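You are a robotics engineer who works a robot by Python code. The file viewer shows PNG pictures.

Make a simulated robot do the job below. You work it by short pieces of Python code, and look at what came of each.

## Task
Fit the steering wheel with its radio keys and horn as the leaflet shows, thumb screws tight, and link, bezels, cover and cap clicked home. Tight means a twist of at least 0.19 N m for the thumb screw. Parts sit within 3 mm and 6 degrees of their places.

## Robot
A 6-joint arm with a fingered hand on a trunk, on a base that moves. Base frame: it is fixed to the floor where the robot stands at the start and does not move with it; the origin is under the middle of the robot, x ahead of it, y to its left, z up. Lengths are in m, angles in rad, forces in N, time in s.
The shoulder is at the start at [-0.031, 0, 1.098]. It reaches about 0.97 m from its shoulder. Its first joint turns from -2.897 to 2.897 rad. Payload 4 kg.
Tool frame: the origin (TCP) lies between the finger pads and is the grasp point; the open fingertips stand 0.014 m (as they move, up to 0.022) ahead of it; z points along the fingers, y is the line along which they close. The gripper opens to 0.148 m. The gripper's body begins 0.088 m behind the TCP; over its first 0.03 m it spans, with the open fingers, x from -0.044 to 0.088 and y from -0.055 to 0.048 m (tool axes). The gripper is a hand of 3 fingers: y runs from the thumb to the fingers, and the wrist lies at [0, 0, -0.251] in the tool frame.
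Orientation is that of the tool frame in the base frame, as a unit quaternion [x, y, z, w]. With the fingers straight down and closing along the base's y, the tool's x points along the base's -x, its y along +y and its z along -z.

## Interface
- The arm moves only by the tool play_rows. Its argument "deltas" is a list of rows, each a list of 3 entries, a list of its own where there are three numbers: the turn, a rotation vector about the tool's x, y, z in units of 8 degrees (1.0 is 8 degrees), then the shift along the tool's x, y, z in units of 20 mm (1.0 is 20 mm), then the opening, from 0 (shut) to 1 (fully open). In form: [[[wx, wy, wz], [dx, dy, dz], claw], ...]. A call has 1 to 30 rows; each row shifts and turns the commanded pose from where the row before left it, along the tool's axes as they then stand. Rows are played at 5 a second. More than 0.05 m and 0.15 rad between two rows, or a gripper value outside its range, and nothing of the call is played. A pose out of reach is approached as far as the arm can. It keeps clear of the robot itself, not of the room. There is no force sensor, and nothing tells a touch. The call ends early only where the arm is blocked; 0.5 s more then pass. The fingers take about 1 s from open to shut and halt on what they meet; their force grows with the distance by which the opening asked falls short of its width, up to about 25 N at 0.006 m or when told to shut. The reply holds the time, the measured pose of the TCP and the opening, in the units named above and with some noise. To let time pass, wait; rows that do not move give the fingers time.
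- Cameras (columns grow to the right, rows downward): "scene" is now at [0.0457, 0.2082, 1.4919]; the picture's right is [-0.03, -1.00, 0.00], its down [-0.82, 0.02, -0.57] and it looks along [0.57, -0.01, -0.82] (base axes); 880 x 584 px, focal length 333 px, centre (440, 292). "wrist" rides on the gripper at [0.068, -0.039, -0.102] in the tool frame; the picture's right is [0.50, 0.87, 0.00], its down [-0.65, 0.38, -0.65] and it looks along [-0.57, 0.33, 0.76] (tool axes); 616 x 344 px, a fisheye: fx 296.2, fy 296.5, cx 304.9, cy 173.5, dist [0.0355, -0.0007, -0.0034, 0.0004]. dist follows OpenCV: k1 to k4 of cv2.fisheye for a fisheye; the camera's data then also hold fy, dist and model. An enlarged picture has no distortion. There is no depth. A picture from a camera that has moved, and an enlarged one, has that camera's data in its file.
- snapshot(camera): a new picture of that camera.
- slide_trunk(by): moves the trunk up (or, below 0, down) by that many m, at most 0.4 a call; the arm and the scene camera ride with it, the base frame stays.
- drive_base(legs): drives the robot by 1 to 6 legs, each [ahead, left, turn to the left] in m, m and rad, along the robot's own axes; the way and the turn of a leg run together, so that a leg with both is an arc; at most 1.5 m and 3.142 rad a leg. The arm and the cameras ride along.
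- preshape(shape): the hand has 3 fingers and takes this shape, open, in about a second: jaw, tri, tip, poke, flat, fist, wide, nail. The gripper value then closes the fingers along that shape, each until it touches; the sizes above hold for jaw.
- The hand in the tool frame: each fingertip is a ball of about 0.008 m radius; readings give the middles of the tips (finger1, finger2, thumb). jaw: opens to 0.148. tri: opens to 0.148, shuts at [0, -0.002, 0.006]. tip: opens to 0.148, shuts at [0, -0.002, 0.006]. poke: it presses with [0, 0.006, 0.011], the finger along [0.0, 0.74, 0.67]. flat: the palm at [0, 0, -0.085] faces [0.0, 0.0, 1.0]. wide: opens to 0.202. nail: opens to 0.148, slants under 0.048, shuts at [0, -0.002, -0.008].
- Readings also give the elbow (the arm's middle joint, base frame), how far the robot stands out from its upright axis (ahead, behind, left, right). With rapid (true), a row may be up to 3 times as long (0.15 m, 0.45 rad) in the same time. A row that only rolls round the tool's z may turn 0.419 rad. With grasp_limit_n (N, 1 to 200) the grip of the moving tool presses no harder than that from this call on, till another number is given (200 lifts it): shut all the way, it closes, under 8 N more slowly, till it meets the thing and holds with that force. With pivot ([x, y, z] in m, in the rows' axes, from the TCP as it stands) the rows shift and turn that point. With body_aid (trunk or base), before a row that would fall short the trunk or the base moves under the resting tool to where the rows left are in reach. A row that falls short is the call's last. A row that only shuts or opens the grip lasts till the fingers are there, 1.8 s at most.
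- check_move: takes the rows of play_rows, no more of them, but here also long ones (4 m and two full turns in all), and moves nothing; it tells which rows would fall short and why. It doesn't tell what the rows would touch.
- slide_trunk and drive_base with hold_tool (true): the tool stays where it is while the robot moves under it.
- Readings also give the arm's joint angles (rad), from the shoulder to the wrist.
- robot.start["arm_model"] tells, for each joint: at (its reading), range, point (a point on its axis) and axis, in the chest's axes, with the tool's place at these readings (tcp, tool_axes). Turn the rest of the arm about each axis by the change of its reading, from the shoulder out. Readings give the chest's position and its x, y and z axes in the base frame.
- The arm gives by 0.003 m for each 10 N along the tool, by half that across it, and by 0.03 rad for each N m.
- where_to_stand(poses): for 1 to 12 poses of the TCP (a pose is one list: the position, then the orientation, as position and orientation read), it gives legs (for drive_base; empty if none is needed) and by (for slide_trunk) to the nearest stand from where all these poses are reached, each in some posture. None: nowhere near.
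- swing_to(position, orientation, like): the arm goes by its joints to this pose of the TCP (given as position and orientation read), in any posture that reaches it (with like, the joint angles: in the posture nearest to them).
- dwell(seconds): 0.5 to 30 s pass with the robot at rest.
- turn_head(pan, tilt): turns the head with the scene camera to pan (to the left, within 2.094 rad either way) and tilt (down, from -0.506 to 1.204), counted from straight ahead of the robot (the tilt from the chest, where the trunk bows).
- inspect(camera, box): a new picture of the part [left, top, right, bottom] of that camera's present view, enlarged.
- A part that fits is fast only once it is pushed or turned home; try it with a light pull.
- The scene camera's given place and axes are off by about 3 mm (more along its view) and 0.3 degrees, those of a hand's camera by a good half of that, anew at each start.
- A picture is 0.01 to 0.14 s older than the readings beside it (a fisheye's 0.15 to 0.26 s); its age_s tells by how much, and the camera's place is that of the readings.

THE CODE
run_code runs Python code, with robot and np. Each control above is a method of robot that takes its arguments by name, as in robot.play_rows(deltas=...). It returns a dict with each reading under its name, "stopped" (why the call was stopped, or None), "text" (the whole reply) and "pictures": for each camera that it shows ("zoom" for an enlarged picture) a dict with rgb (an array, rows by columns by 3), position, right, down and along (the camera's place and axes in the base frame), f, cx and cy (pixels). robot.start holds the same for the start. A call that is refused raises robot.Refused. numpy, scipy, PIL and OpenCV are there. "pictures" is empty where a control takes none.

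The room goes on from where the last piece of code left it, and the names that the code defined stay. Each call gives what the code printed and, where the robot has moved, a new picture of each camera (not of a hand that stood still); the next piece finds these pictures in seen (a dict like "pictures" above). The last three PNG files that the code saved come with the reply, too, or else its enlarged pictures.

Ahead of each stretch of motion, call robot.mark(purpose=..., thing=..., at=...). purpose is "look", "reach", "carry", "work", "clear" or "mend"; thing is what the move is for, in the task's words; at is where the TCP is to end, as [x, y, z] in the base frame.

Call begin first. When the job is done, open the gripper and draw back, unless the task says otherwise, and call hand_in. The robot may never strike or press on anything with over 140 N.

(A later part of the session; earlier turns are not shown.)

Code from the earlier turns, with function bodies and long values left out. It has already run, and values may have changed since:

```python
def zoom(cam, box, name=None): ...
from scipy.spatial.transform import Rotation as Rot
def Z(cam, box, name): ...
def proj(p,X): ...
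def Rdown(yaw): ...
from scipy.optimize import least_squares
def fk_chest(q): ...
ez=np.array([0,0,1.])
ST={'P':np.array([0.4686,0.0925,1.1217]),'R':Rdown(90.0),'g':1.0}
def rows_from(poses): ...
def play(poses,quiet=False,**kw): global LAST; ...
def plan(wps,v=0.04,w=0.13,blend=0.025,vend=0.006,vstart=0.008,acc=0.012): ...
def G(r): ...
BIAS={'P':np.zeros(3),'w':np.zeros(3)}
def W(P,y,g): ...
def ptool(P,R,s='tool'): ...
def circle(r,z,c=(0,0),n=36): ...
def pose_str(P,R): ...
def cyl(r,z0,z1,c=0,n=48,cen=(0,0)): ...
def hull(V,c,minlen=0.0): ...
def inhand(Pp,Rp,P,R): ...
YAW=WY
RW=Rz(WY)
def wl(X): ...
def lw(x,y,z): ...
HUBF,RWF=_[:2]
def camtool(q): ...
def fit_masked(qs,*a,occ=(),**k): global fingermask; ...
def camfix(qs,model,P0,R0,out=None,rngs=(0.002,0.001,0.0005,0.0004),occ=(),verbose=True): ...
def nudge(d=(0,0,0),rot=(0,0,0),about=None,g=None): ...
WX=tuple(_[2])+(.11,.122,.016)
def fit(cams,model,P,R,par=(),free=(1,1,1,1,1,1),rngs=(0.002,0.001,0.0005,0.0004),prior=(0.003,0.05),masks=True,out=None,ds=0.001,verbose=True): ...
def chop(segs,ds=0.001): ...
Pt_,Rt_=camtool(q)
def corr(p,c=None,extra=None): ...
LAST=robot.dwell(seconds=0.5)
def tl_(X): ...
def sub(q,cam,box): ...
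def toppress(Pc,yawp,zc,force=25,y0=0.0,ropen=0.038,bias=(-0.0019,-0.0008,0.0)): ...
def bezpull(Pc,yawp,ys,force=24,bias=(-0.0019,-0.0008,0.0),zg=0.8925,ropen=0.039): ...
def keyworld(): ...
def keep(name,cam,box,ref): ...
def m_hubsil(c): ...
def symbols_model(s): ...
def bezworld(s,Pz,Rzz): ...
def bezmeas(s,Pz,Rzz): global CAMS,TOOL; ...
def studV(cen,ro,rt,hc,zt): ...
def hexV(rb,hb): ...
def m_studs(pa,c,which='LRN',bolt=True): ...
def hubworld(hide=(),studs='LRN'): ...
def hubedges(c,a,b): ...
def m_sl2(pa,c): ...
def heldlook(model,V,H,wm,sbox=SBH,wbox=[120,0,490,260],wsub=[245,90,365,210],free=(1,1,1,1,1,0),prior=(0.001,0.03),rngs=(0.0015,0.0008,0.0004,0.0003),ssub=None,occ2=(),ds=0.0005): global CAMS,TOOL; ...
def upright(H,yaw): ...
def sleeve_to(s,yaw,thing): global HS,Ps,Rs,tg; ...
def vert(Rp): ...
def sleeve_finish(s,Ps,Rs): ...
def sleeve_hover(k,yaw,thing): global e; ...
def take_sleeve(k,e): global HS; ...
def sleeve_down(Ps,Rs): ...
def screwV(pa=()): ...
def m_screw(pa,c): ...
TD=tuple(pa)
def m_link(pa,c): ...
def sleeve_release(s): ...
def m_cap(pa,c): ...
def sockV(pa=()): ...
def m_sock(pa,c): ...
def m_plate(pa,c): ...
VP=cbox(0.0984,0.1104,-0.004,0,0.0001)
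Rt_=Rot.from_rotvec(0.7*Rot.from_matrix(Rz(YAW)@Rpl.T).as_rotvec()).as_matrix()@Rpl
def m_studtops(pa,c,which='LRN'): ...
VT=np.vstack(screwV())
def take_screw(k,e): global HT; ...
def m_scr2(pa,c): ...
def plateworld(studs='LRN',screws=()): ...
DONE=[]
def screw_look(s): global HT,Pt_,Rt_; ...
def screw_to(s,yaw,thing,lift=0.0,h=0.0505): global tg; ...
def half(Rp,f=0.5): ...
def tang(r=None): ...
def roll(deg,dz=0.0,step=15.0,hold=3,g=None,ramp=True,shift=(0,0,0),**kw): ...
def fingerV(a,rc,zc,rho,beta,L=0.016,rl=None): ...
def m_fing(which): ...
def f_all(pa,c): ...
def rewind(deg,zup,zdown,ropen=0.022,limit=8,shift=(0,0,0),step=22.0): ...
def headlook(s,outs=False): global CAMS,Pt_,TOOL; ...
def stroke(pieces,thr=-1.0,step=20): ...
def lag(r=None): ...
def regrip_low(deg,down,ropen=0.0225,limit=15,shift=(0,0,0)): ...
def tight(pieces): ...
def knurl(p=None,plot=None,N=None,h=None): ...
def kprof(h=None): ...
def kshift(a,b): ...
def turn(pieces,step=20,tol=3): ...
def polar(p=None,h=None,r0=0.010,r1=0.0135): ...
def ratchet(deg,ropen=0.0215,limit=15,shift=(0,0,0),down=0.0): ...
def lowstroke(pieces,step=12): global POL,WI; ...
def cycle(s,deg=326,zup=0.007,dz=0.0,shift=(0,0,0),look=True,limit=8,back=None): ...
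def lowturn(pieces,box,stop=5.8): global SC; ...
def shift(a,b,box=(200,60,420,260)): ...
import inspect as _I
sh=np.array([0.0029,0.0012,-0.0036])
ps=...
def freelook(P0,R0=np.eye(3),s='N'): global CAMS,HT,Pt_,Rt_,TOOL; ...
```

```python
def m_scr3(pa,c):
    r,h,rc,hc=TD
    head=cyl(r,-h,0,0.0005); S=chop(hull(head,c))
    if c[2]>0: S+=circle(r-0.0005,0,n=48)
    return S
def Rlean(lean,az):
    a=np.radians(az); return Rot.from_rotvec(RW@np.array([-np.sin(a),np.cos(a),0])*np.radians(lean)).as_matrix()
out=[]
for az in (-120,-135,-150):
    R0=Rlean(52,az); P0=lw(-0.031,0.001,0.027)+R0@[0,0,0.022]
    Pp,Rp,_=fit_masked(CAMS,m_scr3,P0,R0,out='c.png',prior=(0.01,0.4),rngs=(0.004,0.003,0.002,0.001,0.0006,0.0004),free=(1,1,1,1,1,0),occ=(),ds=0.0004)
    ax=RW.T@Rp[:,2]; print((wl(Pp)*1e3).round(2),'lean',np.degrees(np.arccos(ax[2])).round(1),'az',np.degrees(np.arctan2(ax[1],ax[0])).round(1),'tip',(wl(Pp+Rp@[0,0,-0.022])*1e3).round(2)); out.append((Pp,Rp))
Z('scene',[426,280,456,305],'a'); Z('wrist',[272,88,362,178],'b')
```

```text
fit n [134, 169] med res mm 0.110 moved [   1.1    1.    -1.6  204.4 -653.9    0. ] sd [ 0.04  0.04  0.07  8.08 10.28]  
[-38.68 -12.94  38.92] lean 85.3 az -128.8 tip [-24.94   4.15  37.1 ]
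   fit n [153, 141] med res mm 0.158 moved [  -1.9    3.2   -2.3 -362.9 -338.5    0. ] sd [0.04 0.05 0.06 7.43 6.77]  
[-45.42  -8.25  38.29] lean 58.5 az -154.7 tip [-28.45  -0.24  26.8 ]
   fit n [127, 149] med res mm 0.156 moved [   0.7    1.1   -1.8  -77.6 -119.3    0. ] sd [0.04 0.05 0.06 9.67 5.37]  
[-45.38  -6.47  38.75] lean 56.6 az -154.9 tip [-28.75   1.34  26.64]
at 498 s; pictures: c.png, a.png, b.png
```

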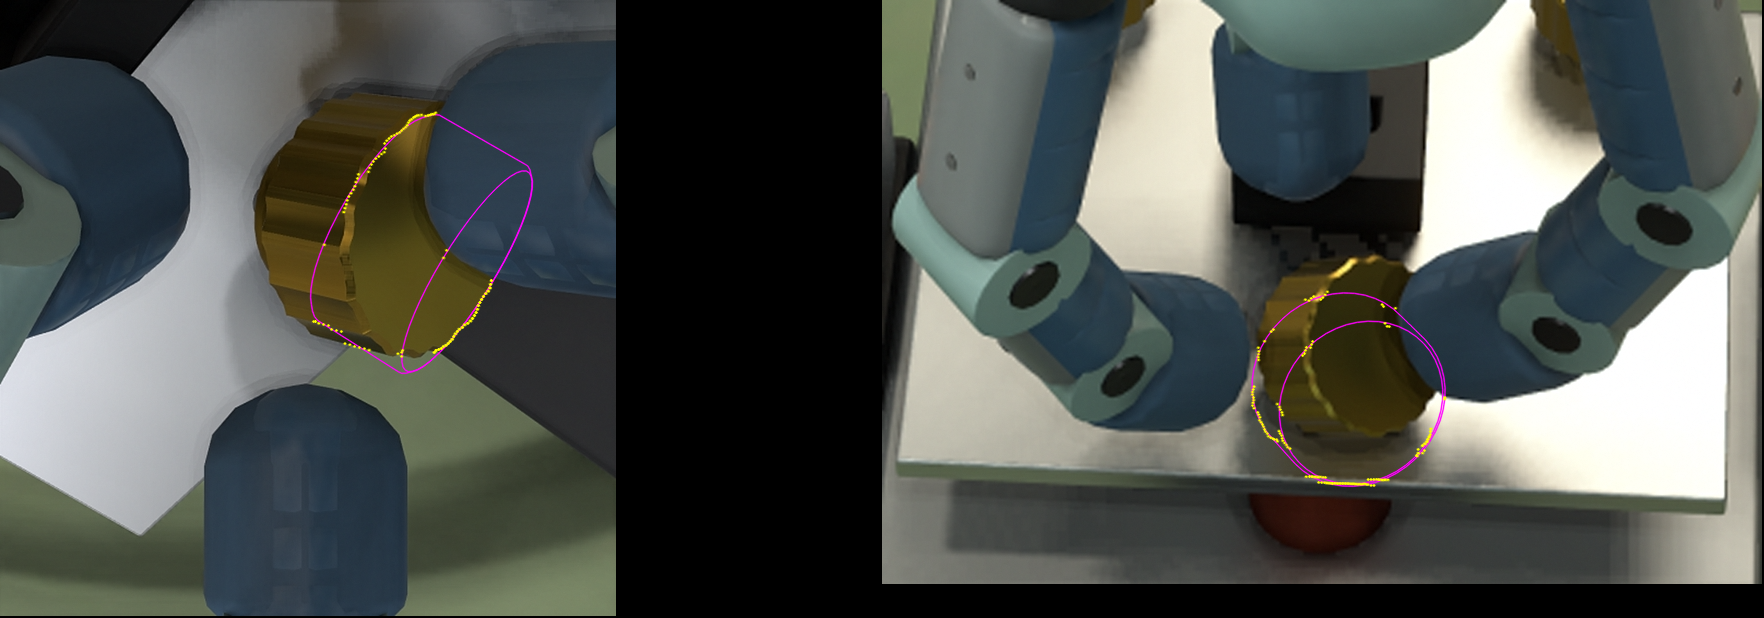

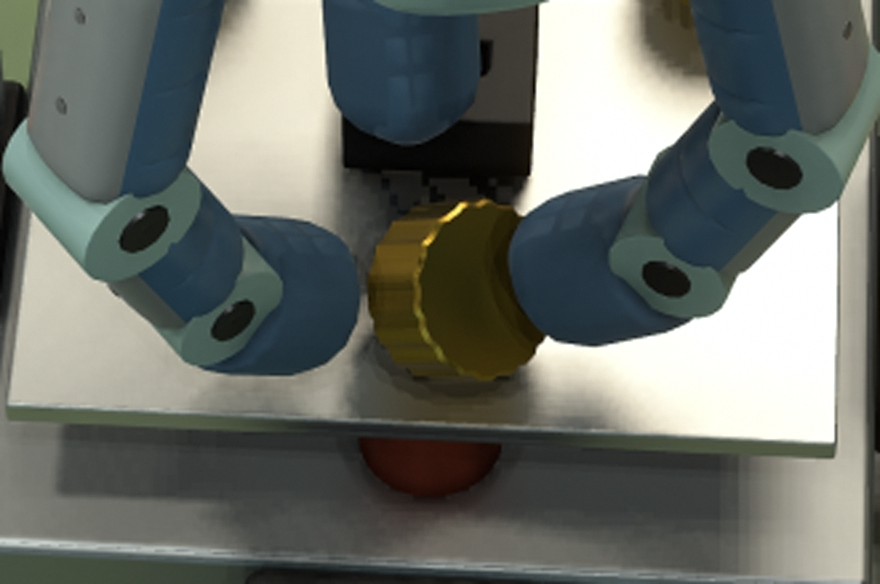

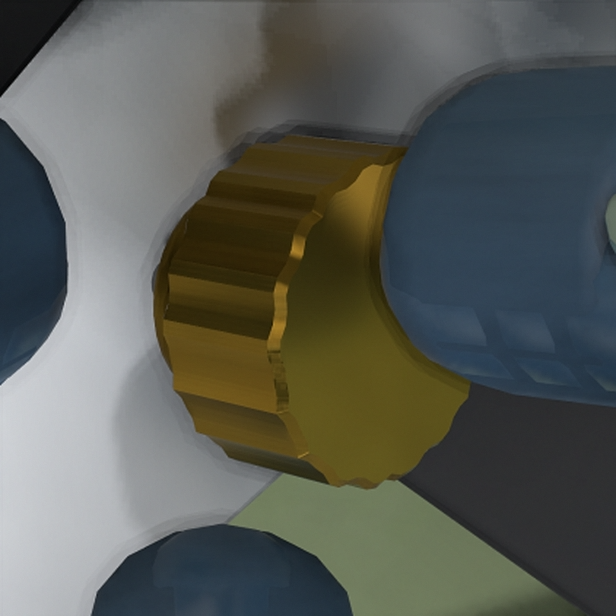

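```python
def seedfit(cams,tops,bots,P0,R0):
    th=np.linspace(0,2*np.pi,360); C=np.stack([np.cos(th),np.sin(th),0*th],1)
    def f(x):
        P=P0+x[:3]; R=Rot.from_rotvec(R0@np.r_[x[3:5],0]).as_matrix()@R0; r=[]
        for q,T_,B_ in zip(cams,tops,bots):
            for pts,rad,z in ((T_,0.0116,-0.0002),(B_,0.0118,-0.0108)):
                uv=proj(q,(C*rad+[0,0,z])@R.T+P)
                r+=[np.linalg.norm(uv-p,axis=1).min() for p in pts]
        return np.array(r)
    s=least_squares(f,np.zeros(5),x_scale=[.001,.001,.001,.05,.05],diff_step=None,jac='3-point'); x=s.x
    return P0+x[:3],Rot.from_rotvec(R0@np.r_[x[3:5],0]).as_matrix()@R0,np.sqrt(np.mean(s.fun**2))
tops=[[(432,115),(400,125),(370,165),(350,210),(347,260),(352,300),(372,345),(400,355),(440,350),(470,320),(490,285)],[(498,257),(470,260),(440,285),(428,320),(424,360),(432,395),(455,420),(500,432),(535,415),(552,395)]]
bots=[[(345,95),(305,125),(280,150),(262,190),(266,240),(270,290),(290,320)],[(378,330),(385,380),(410,280)]]
for az in (-100,-120):
    R0=Rlean(50,az); P0=lw(-0.036,-0.005,0.041)
    P1,R1,rms=seedfit(CAMS,tops,bots,P0,R0); ax=RW.T@R1[:,2]
    print(rms,(wl(P1)*1e3).round(2),'lean',np.degrees(np.arccos(ax[2])).round(1),'az',np.degrees(np.arctan2(ax[1],ax[0])).round(1))
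Pp,Rp,_=fit_masked(CAMS,m_scr3,P1,R1,out='c.png',prior=(0.01,0.4),rngs=(0.001,0.0006,0.0004),free=(1,1,1,1,1,0),occ=(),ds=0.0004)
def scrinfo(Pp,Rp):
    ax=RW.T@Rp[:,2]; ln=np.arccos(ax[2]); 
    print('top',(wl(Pp)*1e3).round(2),'lean',np.degrees(ln).round(1),'az',np.degrees(np.arctan2(ax[1],ax[0])).round(1),'tip',(wl(Pp+Rp@[0,0,-0.022])*1e3).round(2),'lowest: head',round(wl(Pp)[2]*1e3-10.7*np.cos(ln)-12*np.sin(ln),2),'collar',round(wl(Pp)[2]*1e3-15.7*np.cos(ln)-8*np.sin(ln),2),'tip',round(wl(Pp)[2]*1e3-22*np.cos(ln)-2*np.sin(ln),2))
scrinfo(Pp,Rp); print('plate dims',[np.round(x*1e3,1) for x in (VP.min(0),VP.max(0))])
```

```text
3.1384346418007665 [-38.19  -8.32  41.6 ] lean 48.2 az -121.3
3.131139030662639 [-38.19  -8.33  41.61] lean 47.9 az -121.4
   fit n [275, 320] med res mm 0.136 moved [ 0.   0.1 -0.1 23.4 24.3  0. ] sd [0.03 0.03 0.04 5.26 5.57]  
top [-38.15  -8.22  41.56] lean 48.2 az -119.7 tip [-30.03   6.02  26.89] lowest: head 25.48 collar 25.12 tip 25.4
plate dims [array([-49.2, -55.2,  -4. ]), array([49.2, 55.2,  0. ])]
at 498 s; pictures: c.png
```

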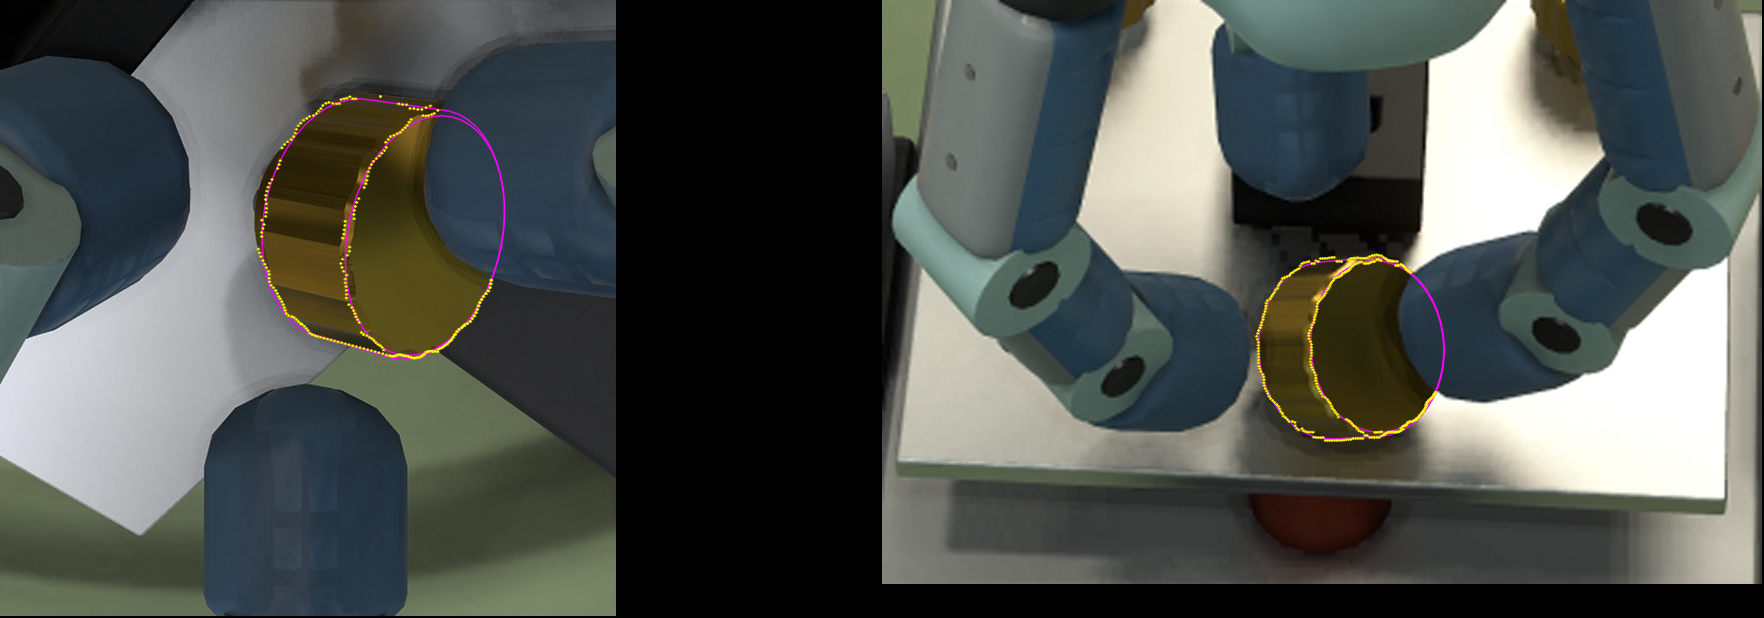

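```python
SCR=(Pp.copy(),Rp.copy())
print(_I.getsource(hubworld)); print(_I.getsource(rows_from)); 
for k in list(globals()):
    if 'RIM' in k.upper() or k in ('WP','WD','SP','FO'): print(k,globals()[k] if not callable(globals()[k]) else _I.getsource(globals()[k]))
```

```text
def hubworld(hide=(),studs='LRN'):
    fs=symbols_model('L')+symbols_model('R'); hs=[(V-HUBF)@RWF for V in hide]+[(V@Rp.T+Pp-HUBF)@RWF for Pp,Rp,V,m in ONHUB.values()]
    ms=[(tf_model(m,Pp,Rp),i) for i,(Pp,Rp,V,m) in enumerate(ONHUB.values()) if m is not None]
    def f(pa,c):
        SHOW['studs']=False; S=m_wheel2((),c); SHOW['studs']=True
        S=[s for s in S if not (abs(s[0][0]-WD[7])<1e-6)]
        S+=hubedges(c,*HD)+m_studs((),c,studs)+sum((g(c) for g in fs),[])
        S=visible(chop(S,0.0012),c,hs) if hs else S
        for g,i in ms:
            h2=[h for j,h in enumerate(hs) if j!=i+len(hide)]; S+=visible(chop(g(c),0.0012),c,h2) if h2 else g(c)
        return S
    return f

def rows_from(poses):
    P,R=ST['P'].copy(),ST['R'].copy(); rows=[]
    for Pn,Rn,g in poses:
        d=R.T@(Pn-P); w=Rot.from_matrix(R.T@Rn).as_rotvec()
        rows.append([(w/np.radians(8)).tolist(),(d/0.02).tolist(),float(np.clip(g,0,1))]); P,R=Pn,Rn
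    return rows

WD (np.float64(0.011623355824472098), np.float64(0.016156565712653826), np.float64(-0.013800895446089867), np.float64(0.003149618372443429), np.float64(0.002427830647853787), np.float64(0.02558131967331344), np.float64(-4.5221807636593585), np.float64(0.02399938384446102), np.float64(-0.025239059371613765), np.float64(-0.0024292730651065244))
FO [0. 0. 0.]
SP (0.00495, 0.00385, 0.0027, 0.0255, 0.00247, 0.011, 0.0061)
at 498 s; pictures: none, as the robot has not moved
```

```python
print(np.round(WX,4))
def sdbox(X,lo,hi):
    lo,hi=np.array(lo),np.array(hi); d=np.maximum(lo-X,X-hi); return np.linalg.norm(np.maximum(d,0),axis=-1)+np.minimum(d.max(-1),0)
def sdcyl(X,c,r,z0,z1):
    d=np.stack([np.hypot(X[...,0]-c[0],X[...,1]-c[1])-r,np.maximum(z0-X[...,2],X[...,2]-z1)],-1); return np.linalg.norm(np.maximum(d,0),axis=-1)+np.minimum(d.max(-1),0)
OBS={'plate':lambda X:sdbox(X,(-48.9,-55.2,21.9),(49.5,55.2,25.9)),'sock':lambda X:sdbox(X,(-7.5,-12.8,25),(13.8,12.8,38.2)),
 'hub':lambda X:sdbox(X,(-55.3,-61,-20),(55.3,61,3)),'keysR':lambda X:sdbox(X,(-20,-150,0),(24,-65,26.1)),'keysL':lambda X:sdbox(X,(-20,65,0),(24,150,26.1)),
 'sL':lambda X:sdcyl(X,(30.1,38),12,25,41.7),'sR':lambda X:sdcyl(X,(30.1,-38),12,25,41.7),
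 'rim':lambda X:np.hypot(np.hypot(X[...,0],X[...,1])-WX[0]*1e3,X[...,2]-WX[2]*1e3)-WX[1]*1e3}
def handpts(rn):
    out={}
    for nm,a in (('f1',30),('f2',150),('th',270)):
        u=np.array([np.cos(np.radians(a)),np.sin(np.radians(a)),0]); c=u*(rn+2.8)+[0,0,7.8]; dj=c+u*26*0.766-np.array([0,0,26*0.643]); mj=u*(rn+38)+[0,0,-40]; kn=u*40+[0,0,-90]
        out[nm]=(np.vstack([np.linspace(c,dj,8),np.linspace(dj,mj,6),np.linspace(mj,kn,6)]),np.r_[[10.0]*8,[12.0]*12])
    out['cam']=(np.array([[68,-39,-102.],[80,-46,-118],[50,-29,-130]]),np.array([22.,22,15])); out['body']=(np.array([[0,0,-125.],[0,0,-180],[0,0,-250]]),np.array([55.,55,60]))
    return out
def clear(Pw,Rw,rn,obs=OBS):
    res={}
    for nm,(X,r) in handpts(rn).items():
        Y=X@Rw.T+Pw; d={k:(f(Y)-r).min() for k,f in obs.items()}; k=min(d,key=d.get); res[nm]=(k,round(float(d[k]),1))
    return res
topw=wl(SCR[0])*1e3; axw=RW.T@SCR[1][:,2]; AZ=np.degrees(np.arctan2(axw[1],axw[0])); LN=np.degrees(np.arccos(axw[2]))
def tiltgrip(psiw,lean=LN,inh=6.3,up=0.0,side=0.0):
    Rw=RW.T@Rlean(lean,AZ)@Rdown(psiw+YAW); dn=RW.T@Rlean(LN,AZ)@RW@np.array([np.cos(np.radians(AZ)),np.sin(np.radians(AZ)),0])
    s=np.cross(axw,dn); c=topw-axw*(7.8-inh)-dn*up+s*side
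    return c-Rw[:,2]*7.8,Rw
for psiw in (0,5,10,15,20):
  for up in (0,2,4):
    Pw,Rw=tiltgrip(psiw,up=up); print(psiw,up,'open',clear(Pw,Rw,20.7+up*0.45),'| shut',{k:v for k,v in clear(Pw,Rw,17.5+up*0.45).items() if k in('f1','f2','th')})
for psiw in (10,130,250):
    Pw,Rw=tiltgrip(psiw); Pb=lw(*(Pw*1e-3)); Rb=RW@Rw; print(psiw,clear(Pw,Rw,21))
    ps=plan([nudge((0,0,0.02)),(Pb-Rb[:,2]*0.02,Rb,ST['g']),(Pb,Rb,ST['g'])]); 
    print(len(ps),robot.check_move(deltas=rows_from(ps[:30]))['text'])
```

```text
[0.1681 0.0148 0.0042 0.0503 0.0126 0.0473 0.11   0.122  0.016 ]
0 0 open {'f1': ('sock', 19.8), 'f2': ('plate', -4.2), 'th': ('plate', 1.9), 'cam': ('rim', 108.8), 'body': ('plate', 61.3)} | shut {'f1': ('sock', 19.1), 'f2': ('plate', -3.0), 'th': ('plate', 0.3)}
0 2 open {'f1': ('sock', 20.6), 'f2': ('plate', -3.0), 'th': ('plate', 2.6), 'cam': ('rim', 110.4), 'body': ('plate', 62.0)} | shut {'f1': ('sock', 19.7), 'f2': ('plate', -1.8), 'th': ('plate', 1.2)}
0 4 open {'f1': ('sock', 21.6), 'f2': ('plate', -1.9), 'th': ('plate', 3.5), 'cam': ('rim', 112.1), 'body': ('plate', 62.8)} | shut {'f1': ('sock', 20.5), 'f2': ('plate', -0.7), 'th': ('plate', 2.2)}
5 0 open {'f1': ('sock', 21.1), 'f2': ('plate', -2.8), 'th': ('plate', 1.0), 'cam': ('rim', 103.0), 'body': ('plate', 61.3)} | shut {'f1': ('plate', 19.7), 'f2': ('plate', -1.8), 'th': ('plate', -0.7)}
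5 2 open {'f1': ('sock', 21.9), 'f2': ('plate', -1.6), 'th': ('plate', 1.6), 'cam': ('rim', 104.7), 'body': ('plate', 62.0)} | shut {'f1': ('sock', 21.0), 'f2': ('plate', -0.6), 'th': ('plate', 0.1)}
5 4 open {'f1': ('sock', 22.8), 'f2': ('plate', -0.4), 'th': ('plate', 2.3), 'cam': ('rim', 106.4), 'body': ('plate', 62.8)} | shut {'f1': ('sock', 21.7), 'f2': ('plate', 0.6), 'th': ('plate', 1.0)}
10 0 open {'f1': ('plate', 21.9), 'f2': ('plate', -1.4), 'th': ('plate', -0.0), 'cam': ('rim', 97.3), 'body': ('plate', 61.3)} | shut {'f1': ('plate', 19.6), 'f2': ('plate', -0.6), 'th': ('plate', -1.8)}
10 2 open {'f1': ('sock', 23.2), 'f2': ('plate', -0.2), 'th': ('plate', 0.5), 'cam': ('rim', 98.9), 'body': ('plate', 62.0)} | shut {'f1': ('plate', 21.7), 'f2': ('plate', 0.7), 'th': ('plate', -1.0)}
10 4 open {'f1': ('sock', 24.1), 'f2': ('plate', 1.1), 'th': ('plate', 1.1), 'cam': ('rim', 100.6), 'body': ('plate', 62.8)} | shut {'f1': ('sock', 22.9), 'f2': ('plate', 1.9), 'th': ('plate', -0.2)}
15 0 open {'f1': ('plate', 21.6), 'f2': ('plate', 0.0), 'th': ('plate', -1.0), 'cam': ('rim', 91.5), 'body': ('plate', 61.3)} | shut {'f1': ('plate', 19.3), 'f2': ('plate', 0.7), 'th': ('plate', -2.8)}
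15 2 open {'f1': ('plate', 23.7), 'f2': ('plate', 1.3), 'th': ('plate', -0.6), 'cam': ('rim', 93.2), 'body': ('plate', 62.0)} | shut {'f1': ('plate', 21.4), 'f2': ('plate', 2.0), 'th': ('plate', -2.1)}
15 4 open {'f1': ('sock', 25.3), 'f2': ('plate', 2.7), 'th': ('plate', -0.1), 'cam': ('rim', 94.8), 'body': ('plate', 62.8)} | shut {'f1': ('plate', 23.6), 'f2': ('plate', 3.3), 'th': ('plate', -1.4)}
20 0 open {'f1': ('plate', 21.1), 'f2': ('plate', 1.5), 'th': ('plate', -2.1), 'cam': ('rim', 85.8), 'body': ('plate', 61.3)} | shut {'f1': ('plate', 18.9), 'f2': ('plate', 2.0), 'th': ('plate', -3.9)}
20 2 open {'f1': ('plate', 23.3), 'f2': ('sock', 2.7), 'th': ('plate', -1.8), 'cam': ('rim', 87.5), 'body': ('plate', 62.0)} | shut {'f1': ('plate', 21.0), 'f2': ('plate', 3.3), 'th': ('plate', -3.3)}
20 4 open {'f1': ('plate', 25.4), 'f2': ('sock', 1.4), 'th': ('plate', -1.4), 'cam': ('rim', 89.1), 'body': ('plate', 62.8)} | shut {'f1': ('plate', 23.1), 'f2': ('sock', 2.6), 'th': ('plate', -2.6)}
10 {'f1': ('plate', 22.1), 'f2': ('plate', -1.5), 'th': ('plate', 0.2), 'cam': ('rim', 97.3), 'body': ('plate', 61.3)}
29 would fall short: row 19, 20, 21, 22, 23, 24, 25, 26, 27 (row 19: joint 4 at its end (1 is at the shoulder); short by 0.003 m and 0.14 rad; another posture of the arm reaches the last pose; with body_aid the robot looks for a place from which the rows are in reach)
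fingertips at the last pose, as now bent (base frame): [[0.566, 0.481, 0.93], [0.574, 0.453, 0.909], [0.544, 0.47, 0.905]]
130 {'f1': ('plate', 0.2), 'f2': ('plate', 22.1), 'th': ('plate', -1.5), 'cam': ('rim', 16.0), 'body': ('plate', 61.3)}
15 would fall short: row 8, 9, 10, 11, 12, 13 (row 8: joint 6 at its end (1 is at the shoulder); short by 0.005 m and 0.122 rad; another posture of the arm reaches the last pose; with body_aid the robot looks for a place from which the rows are in reach)
fingertips at the last pose, as now bent (base frame): [[0.543, 0.47, 0.905], [0.566, 0.481, 0.93], [0.573, 0.453, 0.91]]
250 {'f1': ('plate', -1.5), 'f2': ('plate', 0.2), 'th': ('plate', 22.1), 'cam': ('sR', 96.2), 'body': ('plate', 61.3)}
15 would fall short: row 5, 6, 7, 8, 9, 10, 12 (row 5: joint 6 at its end (1 is at the shoulder); short by 0.003 m and 0.07 rad; another posture of the arm reaches the last pose; with body_aid the robot looks for a place from which the rows are in reach)
fingertips at the last pose, as now bent (base frame): [[0.574, 0.453, 0.91], [0.543, 0.47, 0.905], [0.566, 0.48, 0.929]]
at 498 s; pictures: scene, wrist
```

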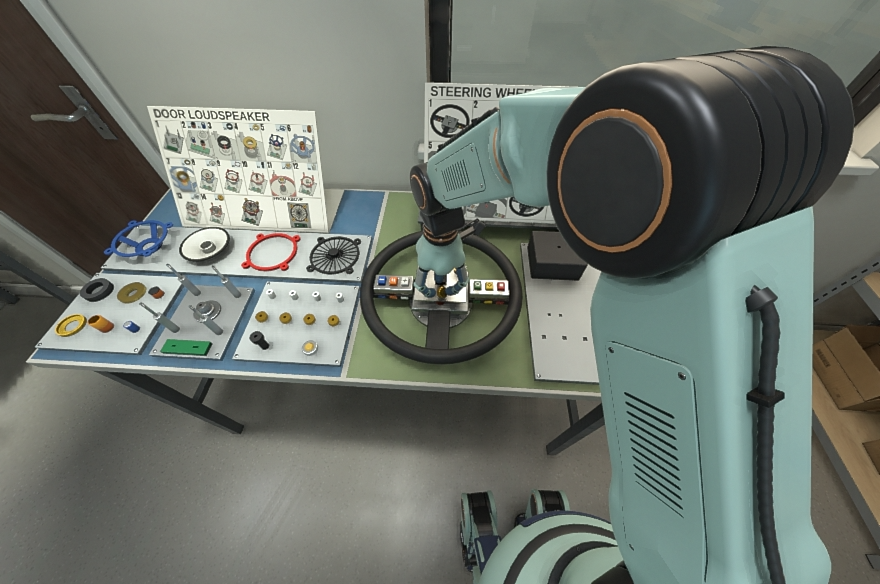

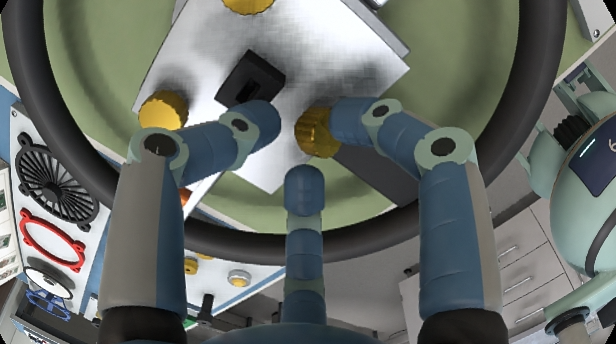

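```python
AM=robot.start['arm_model']; print(AM if not isinstance(AM,dict) else '\n'.join(f'{k}: {v}' for k,v in AM.items()))
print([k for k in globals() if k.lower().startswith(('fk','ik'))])
```

```text
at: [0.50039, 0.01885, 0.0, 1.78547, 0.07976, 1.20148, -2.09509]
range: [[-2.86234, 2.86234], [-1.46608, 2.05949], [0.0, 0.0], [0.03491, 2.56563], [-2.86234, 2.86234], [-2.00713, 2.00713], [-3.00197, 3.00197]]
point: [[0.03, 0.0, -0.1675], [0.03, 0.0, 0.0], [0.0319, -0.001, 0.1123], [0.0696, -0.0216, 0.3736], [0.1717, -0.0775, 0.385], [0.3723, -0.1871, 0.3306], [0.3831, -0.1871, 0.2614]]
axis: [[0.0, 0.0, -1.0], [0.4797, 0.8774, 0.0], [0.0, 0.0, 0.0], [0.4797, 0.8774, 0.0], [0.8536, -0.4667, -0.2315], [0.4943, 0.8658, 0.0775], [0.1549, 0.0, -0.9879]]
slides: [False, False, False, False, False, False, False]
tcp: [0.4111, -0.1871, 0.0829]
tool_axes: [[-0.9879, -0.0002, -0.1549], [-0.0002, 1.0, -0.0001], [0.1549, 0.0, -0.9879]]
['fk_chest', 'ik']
at 498 s; pictures: none, as the robot has not moved
```

```python
def ik2(P,R,q0,cp=None,ca=None):
    cp=np.array(LAST['chest position']) if cp is None else cp; ca=np.array(LAST['chest axes']).T if ca is None else ca
    idx=[0,1,3,4,5,6]
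    def f(x):
        q=np.zeros(7); q[idx]=x; p,r,_=fk_chest(q); return np.r_[ca@p+cp-P,0.3*Rot.from_matrix(R.T@ca@r).as_rotvec()]
    s=least_squares(f,q0); return s.x,np.linalg.norm(s.fun)
qn=np.array(LAST['joint angles'])[[0,1,3,4,5,6]]
print(ik2(ST['P'],ST['R'],qn))
for psiw in (12,):
    q=qn.copy(); q[5]+=np.radians(191.4-psiw)
    for ln in (0,10,20,30,35,40,44,48):
        Pw,Rw=tiltgrip(psiw,lean=ln,up=3); q,e_=ik2(lw(*(Pw*1e-3)),RW@Rw,q); print(psiw,ln,q.round(2),round(e_,4))
```

```text
(array([-0.3958,  0.4683,  1.6904, -0.079 ,  0.8378, -2.8107]), np.float64(2.991559226649583e-11))
12 0 [-0.39  0.46  1.73 -0.08  0.81  0.32] 0.0
12 10 [-0.33  0.39  1.87  0.09  0.6   0.13] 0.0
12 20 [-0.27  0.34  2.    0.46  0.42 -0.26] 0.0
12 30 [-0.21  0.32  2.11  1.12  0.36 -0.95] 0.0
12 35 [-0.17  0.33  2.16  1.45  0.4  -1.31] 0.0
12 40 [-0.14  0.34  2.21  1.7   0.48 -1.58] 0.0
12 44 [-0.11  0.36  2.24  1.84  0.56 -1.74] 0.0
12 48 [-0.09  0.38  2.26  1.94  0.65 -1.87] 0.0
at 498 s; pictures: none, as the robot has not moved
```

```python
dnw=RW.T@Rlean(LN,AZ)@RW@np.array([np.cos(np.radians(AZ)),np.sin(np.radians(AZ)),0]); sw_=np.cross(axw,dnw)
def tg2(psiw,lean,depth,up,side=0.0,az=None):
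    Rw=RW.T@Rlean(lean,AZ if az is None else az)@Rdown(psiw+YAW); c=topw-dnw*up+sw_*side
    U=np.array([[np.cos(a),np.sin(a),0] for a in np.radians([30,150,270])])@Rw.T
    lev=((c+U*21.5-topw)@axw); low=np.argsort(U@dnw)[1:]; c=c-axw*(lev[low].mean()+depth)
    return c-Rw[:,2]*7.8,Rw
def touchr(Pw,Rw):
    out=[]
    for a in np.radians([30,150,270]):
        rn=np.arange(28,8,-0.1); C=(np.stack([np.cos(a)*(rn+2.8),np.sin(a)*(rn+2.8),0*rn+7.8],1))@Rw.T+Pw-topw; lev=C@axw; rad=np.linalg.norm(C-lev[:,None]*axw,axis=1)
        i=np.argmax(rad<22.3); out.append((round(rn[i],1),round(lev[i],1),round(np.degrees(np.arctan2(C[i]@sw_,C[i]@dnw)))))
    return out
for up,lean in ((2,44),(3,42),(4,40),(5,38)):
  for side in (0,-1.5):
    best=None
    for psiw in np.arange(0,25,1.0):
        Pw,Rw=tg2(psiw,lean,2.0,up,side); t=touchr(Pw,Rw); ro=max(x[0] for x in t)+1.3
        m=min(min(v[1] for v in clear(Pw,Rw,r_).values()) for r_ in (ro,19.5,17.5))
        if best is None or m>best[0]: best=(m,psiw,ro,t,{k:v[1] for k,v in clear(Pw,Rw,ro).items()},{k:v[1] for k,v in clear(Pw,Rw,17.5).items() if k in('f2','th')})
    print(up,lean,side,[np.array(b).tolist() if not isinstance(b,dict) else b for b in best])
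```

```text
2 44 0 [-1.2, 8.0, 21.900000000000002, [[17.5, -4.2, -173.0], [20.1, -2.1, 73.0], [20.6, -1.7, -56.0]], {'f1': 20.6, 'f2': -1.2, 'th': 1.0, 'cam': 105.9, 'body': 64.6}, {'f2': -0.1, 'th': -1.1}]
2 44 -1.5 [-0.7, 11.0, 22.8, [[17.2, -4.2, -166.0], [21.5, -2.2, 74.0], [19.5, -1.7, -56.0]], {'f1': 22.7, 'f2': -0.6, 'th': 2.3, 'cam': 102.2, 'body': 64.8}, {'f2': 0.6, 'th': -0.7}]
3 42 0 [-0.6, 8.0, 22.5, [[16.6, -5.2, -173.0], [20.4, -2.2, 75.0], [21.2, -1.6, -59.0]], {'f1': 20.1, 'f2': -0.6, 'th': 1.5, 'cam': 108.9, 'body': 66.5}, {'f2': 0.6, 'th': -0.6}]
3 42 -1.5 [-0.2, 10.0, 23.1, [[16.3, -5.2, -168.0], [21.8, -2.2, 76.0], [20.0, -1.6, -59.0]], {'f1': 21.8, 'f2': -0.2, 'th': 2.7, 'cam': 106.4, 'body': 66.7}, {'f2': 1.1, 'th': -0.2}]
4 40 0 [-0.1, 8.0, 23.0, [[15.7, -6.1, -174.0], [20.7, -2.2, 77.0], [21.7, -1.4, -61.0]], {'f1': 19.6, 'f2': -0.0, 'th': 2.0, 'cam': 111.8, 'body': 68.6}, {'f2': 1.3, 'th': -0.1}]
4 40 -1.5 [0.2, 9.0, 23.400000000000002, [[15.4, -6.1, -169.0], [22.1, -2.2, 77.0], [20.5, -1.4, -62.0]], {'f1': 21.1, 'f2': 0.2, 'th': 3.2, 'cam': 110.4, 'body': 68.8}, {'f2': 1.6, 'th': 0.4}]
5 38 0 [0.4, 7.0, 23.5, [[14.8, -7.0, -175.0], [21.0, -2.2, 79.0], [22.2, -1.2, -64.0]], {'f1': 19.0, 'f2': 0.4, 'th': 2.8, 'cam': 115.6, 'body': 70.7}, {'f2': 1.8, 'th': 0.6}]
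5 38 -1.5 [0.9, 9.0, 23.6, [[14.5, -6.9, -169.0], [22.3, -2.3, 80.0], [21.0, -1.2, -64.0]], {'f1': 20.6, 'f2': 0.9, 'th': 3.5, 'cam': 113.1, 'body': 70.9}, {'f2': 2.3, 'th': 0.9}]
at 498 s; pictures: none, as the robot has not moved
```

```python
def sdscr(X):
    Y=(X-topw)@(RW.T@SCR[1]); return sdcyl(Y,(0,0),12,-11,0)
OB2=dict(OBS,scr=sdscr)
PSI,LEAN=9.0,42.0
Pg,Rg=tg2(PSI,LEAN,2.1,3.2,-0.6); print(touchr(Pg,Rg),clear(Pg,Rg,22.8))
Pgb,Rgb=lw(*(Pg*1e-3)),RW@Rg; BIAS['P']=np.array([-0.0005,-0.002,0.0]); BIAS['w']=np.array([0,0,-0.01])
g0=ST['g']; g1=G(0.0228); P0,R0=ST['P'].copy(),ST['R'].copy()
ps=[(P0+ez*z,R0,g0) for z in (0.003,0.009,0.016)]
w=np.r_[0.4,np.ones(8),0.4]; u=np.cumsum(w)/w.sum(); tot=191.4-PSI
ps+=[(P0+ez*(0.016+0.006*min(1,3*x)),R0@Rot.from_rotvec([0,0,np.radians(tot)*x]).as_matrix(),g1) for x in u]
Pa,Ra=ps[-1][0],ps[-1][1]; pre=W(Pgb-Rgb[:,2]*0.013,Rgb,g1); far=W(Pgb-Rgb[:,2]*0.024+ez*0.006,Rgb,g1)
rv=Rot.from_matrix(pre[1]@Ra.T).as_rotvec(); w=np.r_[0.4,0.8,np.ones(7),0.8,0.4]; u=np.cumsum(w)/w.sum()
ps+=[(Pa+(far[0]-Pa)*x,Rot.from_rotvec(rv*x).as_matrix()@Ra,g1) for x in u]
ps+=[(far[0]+(pre[0]-far[0])*x,pre[1],g1) for x in (0.35,0.75,1,1,1,1)]
print(len(ps),[min(v[1] for v in clear(wl(p[0]+BIAS['P'])*1e3,RW.T@p[1],8+74*p[2],OB2).values()) for p in ps])
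ck=robot.check_move(deltas=rows_from(ps[:30])); print(ck['text'])
PS_=ps
```

```text
[(np.float64(16.3), np.float64(-5.3), -171), (np.float64(21.0), np.float64(-2.3), 76), (np.float64(20.8), np.float64(-1.7), -59)] {'f1': ('sock', 20.8), 'f2': ('plate', -0.3), 'th': ('plate', 1.9), 'cam': ('rim', 107.8), 'body': ('plate', 66.6)}
30 [3.4, 8.7, 13.0, 16.4, 16.9, 16.2, 16.1, 16.6, 18.3, 19.9, 18.6, 16.8, 16.3, 16.1, 15.8, 15.6, 15.5, 15.7, 15.9, 16.3, 16.7, 17.1, 17.6, 17.8, 13.1, 8.3, 5.7, 5.7, 5.7, 5.7]
every row is in reach
fingertips at the last pose, as now bent (base frame): [[0.564, 0.48, 0.939], [0.57, 0.45, 0.92], [0.54, 0.467, 0.917]]
at 498 s; pictures: scene, wrist
```

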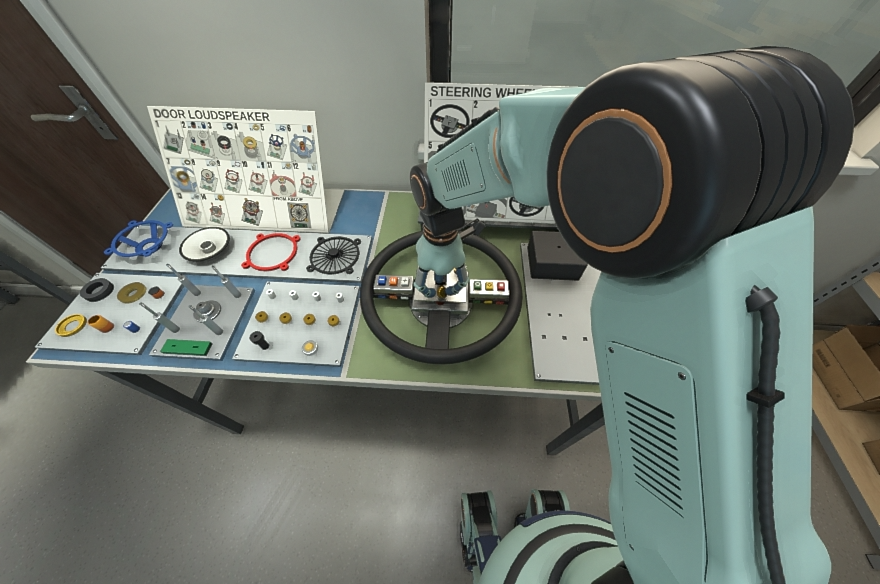

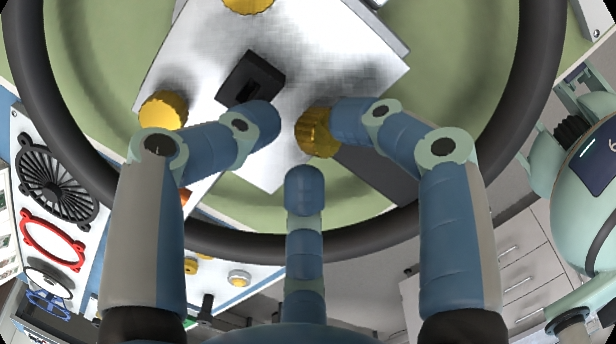

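```python
robot.mark(purpose='mend',thing='third thumb screw',at=Pgb.tolist())
play(PS_,grasp_limit_n=25)
def tiltlook(P0,R0,sbox=[423,274,463,309],rngs=(0.002,0.001,0.0006,0.0004)):
    global CAMS,TOOL,Pt_,Rt_,HT
    wm=plateworld(screws=DONE); occ=[VT@R0.T+P0]
    qw,=camfix([corr(zoom('wrist',[120,0,490,260]))],wm,HUBF,RWF,occ=occ,rngs=(0.004,0.003,0.002,0.001,0.0005,0.0004),out='a.png'); P,R=camtool(qw); ptool(P,R)
    qs,=camfix([corr(zoom('scene',[385,245,495,325]))],wm,HUBF,RWF,occ=occ,rngs=(0.0015,0.0008,0.0004),out='b.png')
    CAMS=[sub(qw,'wrist',[245,75,365,195]),sub(qs,'scene',sbox)]; TOOL=(P,R)
    Pt_,Rt_,_=fit_masked(CAMS,m_scr3,P0,R0,out='c.png',prior=(0.005,0.2),rngs=rngs,free=(1,1,1,1,1,0),occ=(),ds=0.0004)
    HT=inhand(Pt_,Rt_,P,R); scrinfo(Pt_,Rt_); print('TCP',(wl(P)*1e3).round(2),'in hand',(HT[0]*1e3).round(2),'axis',HT[1][:,2].round(3))
tiltlook(*SCR)
print('to go (tool axes)',(TOOL[1].T@(Pgb-TOOL[0])*1e3).round(2),'rot deg',np.degrees(Rot.from_matrix(Rgb@TOOL[1].T).as_rotvec()).round(2))
```

```text
t 504.0 cmd [0.5551 0.4632 0.9305] yaw -3.3 | meas-cmd mm [ 0.2 -1.8  0.4] mrad [ -5.   1. -20.] w 0.0282 g 0.2
   tips [[0.0186, 0.01, 0.0061], [-0.02, 0.0119, 0.0061], [-0.0001, -0.0235, 0.0066]] q [-0.12, 0.316, 0.0, 2.238, 1.745, 0.511, -1.578]
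   fit n [703] med res mm 0.133 moved [ 1.6  2.   0.1 -1.7 -2.6 -1.8] sd [0.06 0.09 0.07 0.35 0.41 0.31]  
   tool [553.37 459.63 929.78] yaw -4.23 tilt mrad [ 570.3 -454.6] minus cmd mm [-1.76 -3.52 -0.75] mrad [ -0.4   7.1 -17.3]
   fit n [400] med res mm 0.176 moved [ 0.1  0.5 -0.1  1.1  0.1 -1.4] sd [0.25 0.28 0.28 0.37 0.37 0.37]  
   fit n [408, 333] med res mm 0.139 moved [  0.4   0.   -0.4 -25.3 -41.1   0. ] sd [0.12 0.02 0.16 4.25 5.98]  
top [-37.72  -8.17  41.19] lean 48.4 az -122.2 tip [-28.96   5.75  26.58] lowest: head 25.11 collar 24.78 tip 25.08
TCP [-44.43 -17.69  56.48] in hand [-1.89 -0.08 19.13] axis [-0.071 -0.096 -0.993]
to go (tool axes) [ 1.49  1.37 13.75] rot deg [ 0.02 -0.4   0.42]
at 504 s; pictures: scene, wrist, a.png, b.png, c.png
```

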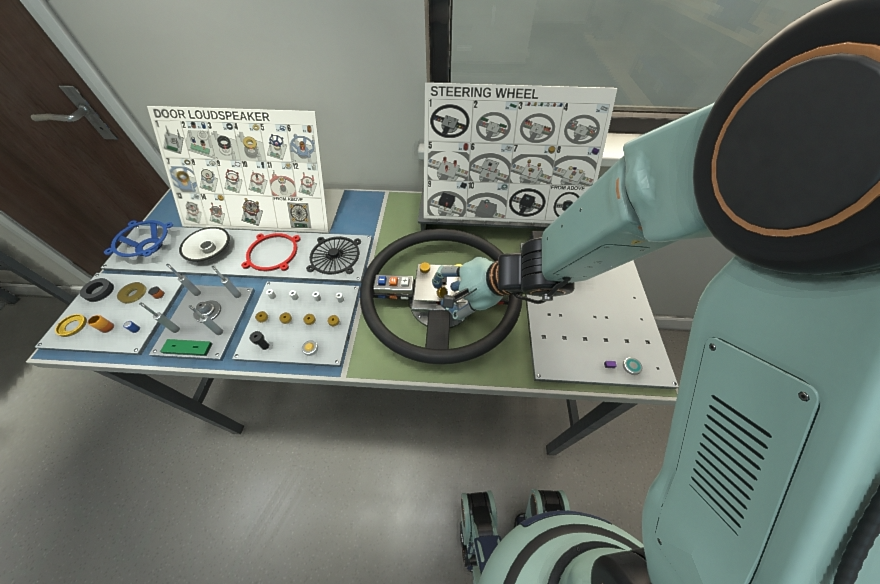

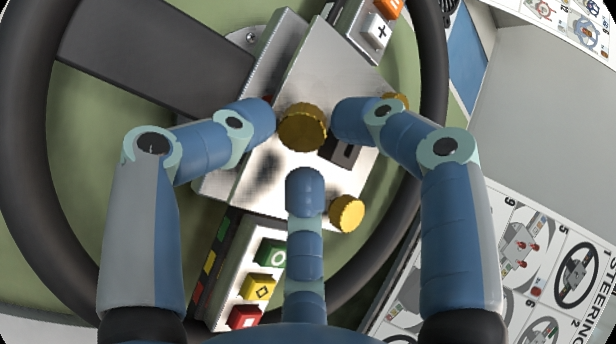

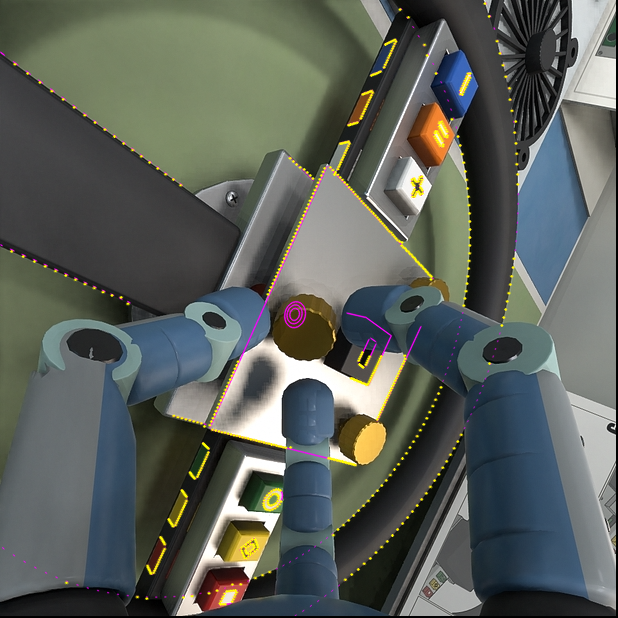

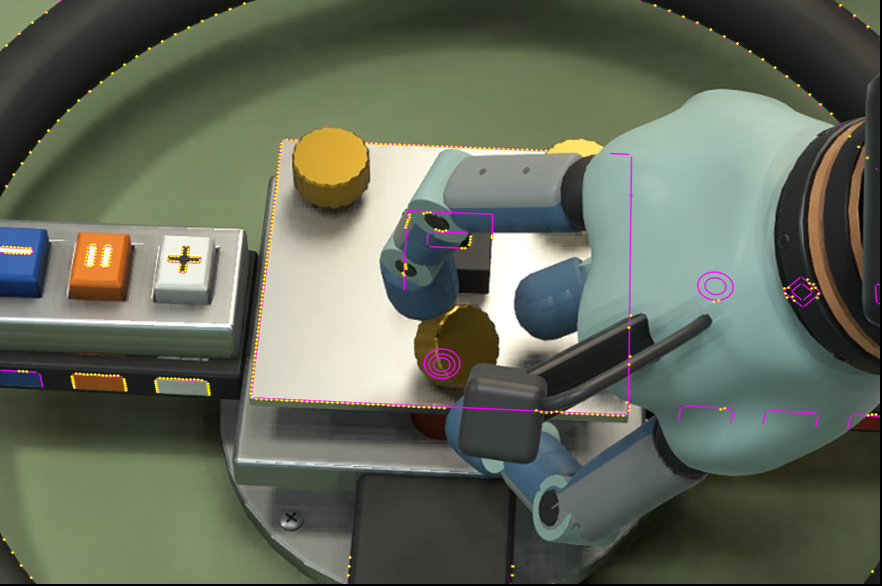

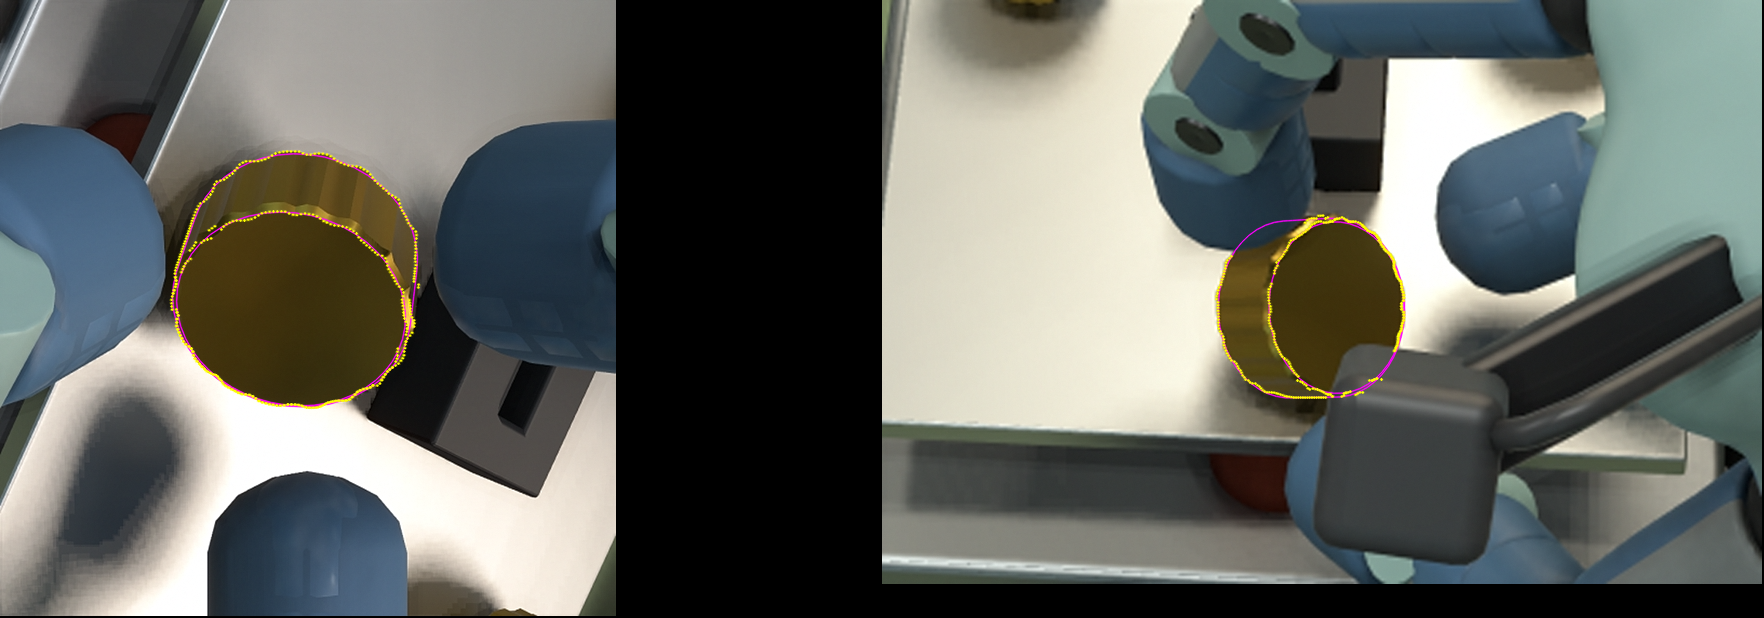

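```python
d=Pgb-TOOL[0]; zt_=TOOL[1][:,2]; ax_=d@zt_; lat=d-ax_*zt_; P0=ST['P'].copy()
ps=[(P0+lat*a+zt_*ax_*b,ST['R'],ST['g']) for a,b in ((0.6,0.15),(1,0.4),(1,0.65),(1,0.85),(1,0.96),(1,1),(1,1),(1,1))]
play(ps); tiltlook(*SCR)
print('to go (tool axes)',(TOOL[1].T@(Pgb-TOOL[0])*1e3).round(2),touchr(wl(TOOL[0])*1e3,RW.T@TOOL[1]),clear(wl(TOOL[0])*1e3,RW.T@TOOL[1],22.8))
```

```text
t 505.7 cmd [0.5613 0.4718 0.9216] yaw -3.3 | meas-cmd mm [ 1.3 -0.8 -1. ] mrad [ -5.   1. -20.] w 0.0282 g 0.2
   tips [[0.0186, 0.01, 0.0061], [-0.02, 0.0119, 0.0061], [-0.0001, -0.0235, 0.0066]] q [-0.14, 0.349, 0.0, 2.217, 1.785, 0.503, -1.606]
   fit n [707] med res mm 0.152 moved [ 1.2 -0.1 -0.5 -2.2 -2.9 -1.8] sd [0.06 0.08 0.07 0.34 0.44 0.28]  
   tool [559.49 468.24 920.78] yaw -4.23 tilt mrad [ 568.9 -453. ] minus cmd mm [-1.83 -3.61 -0.84] mrad [ -1.7   8.7 -18. ]
   fit n [409] med res mm 0.158 moved [ 0.1  0.6 -0.   1.   0.1 -1.4] sd [0.25 0.29 0.27 0.37 0.37 0.36]  
   fit n [322, 299] med res mm 0.136 moved [ -0.5   0.    1.  -14.1 -41.4   0. ] sd [0.15 0.02 0.19 4.91 6.78]  
top [-38.67  -8.23  42.58] lean 48.9 az -121.8 tip [-29.92   5.86  28.12] lowest: head 26.5 collar 26.23 tip 26.61
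TCP [-39.07  -8.59  47.49] in hand [-2.36 -1.65  4.01] axis [-0.082 -0.099 -0.992]
to go (tool axes) [0.1  0.09 0.01] [(np.float64(16.5), np.float64(-5.4), -171), (np.float64(21.0), np.float64(-2.2), 75), (np.float64(20.7), np.float64(-1.6), -59)] {'f1': ('sock', 20.5), 'f2': ('plate', -0.6), 'th': ('plate', 2.1), 'cam': ('rim', 108.6), 'body': ('plate', 66.9)}
at 506 s; pictures: scene, wrist, a.png, b.png, c.png
```

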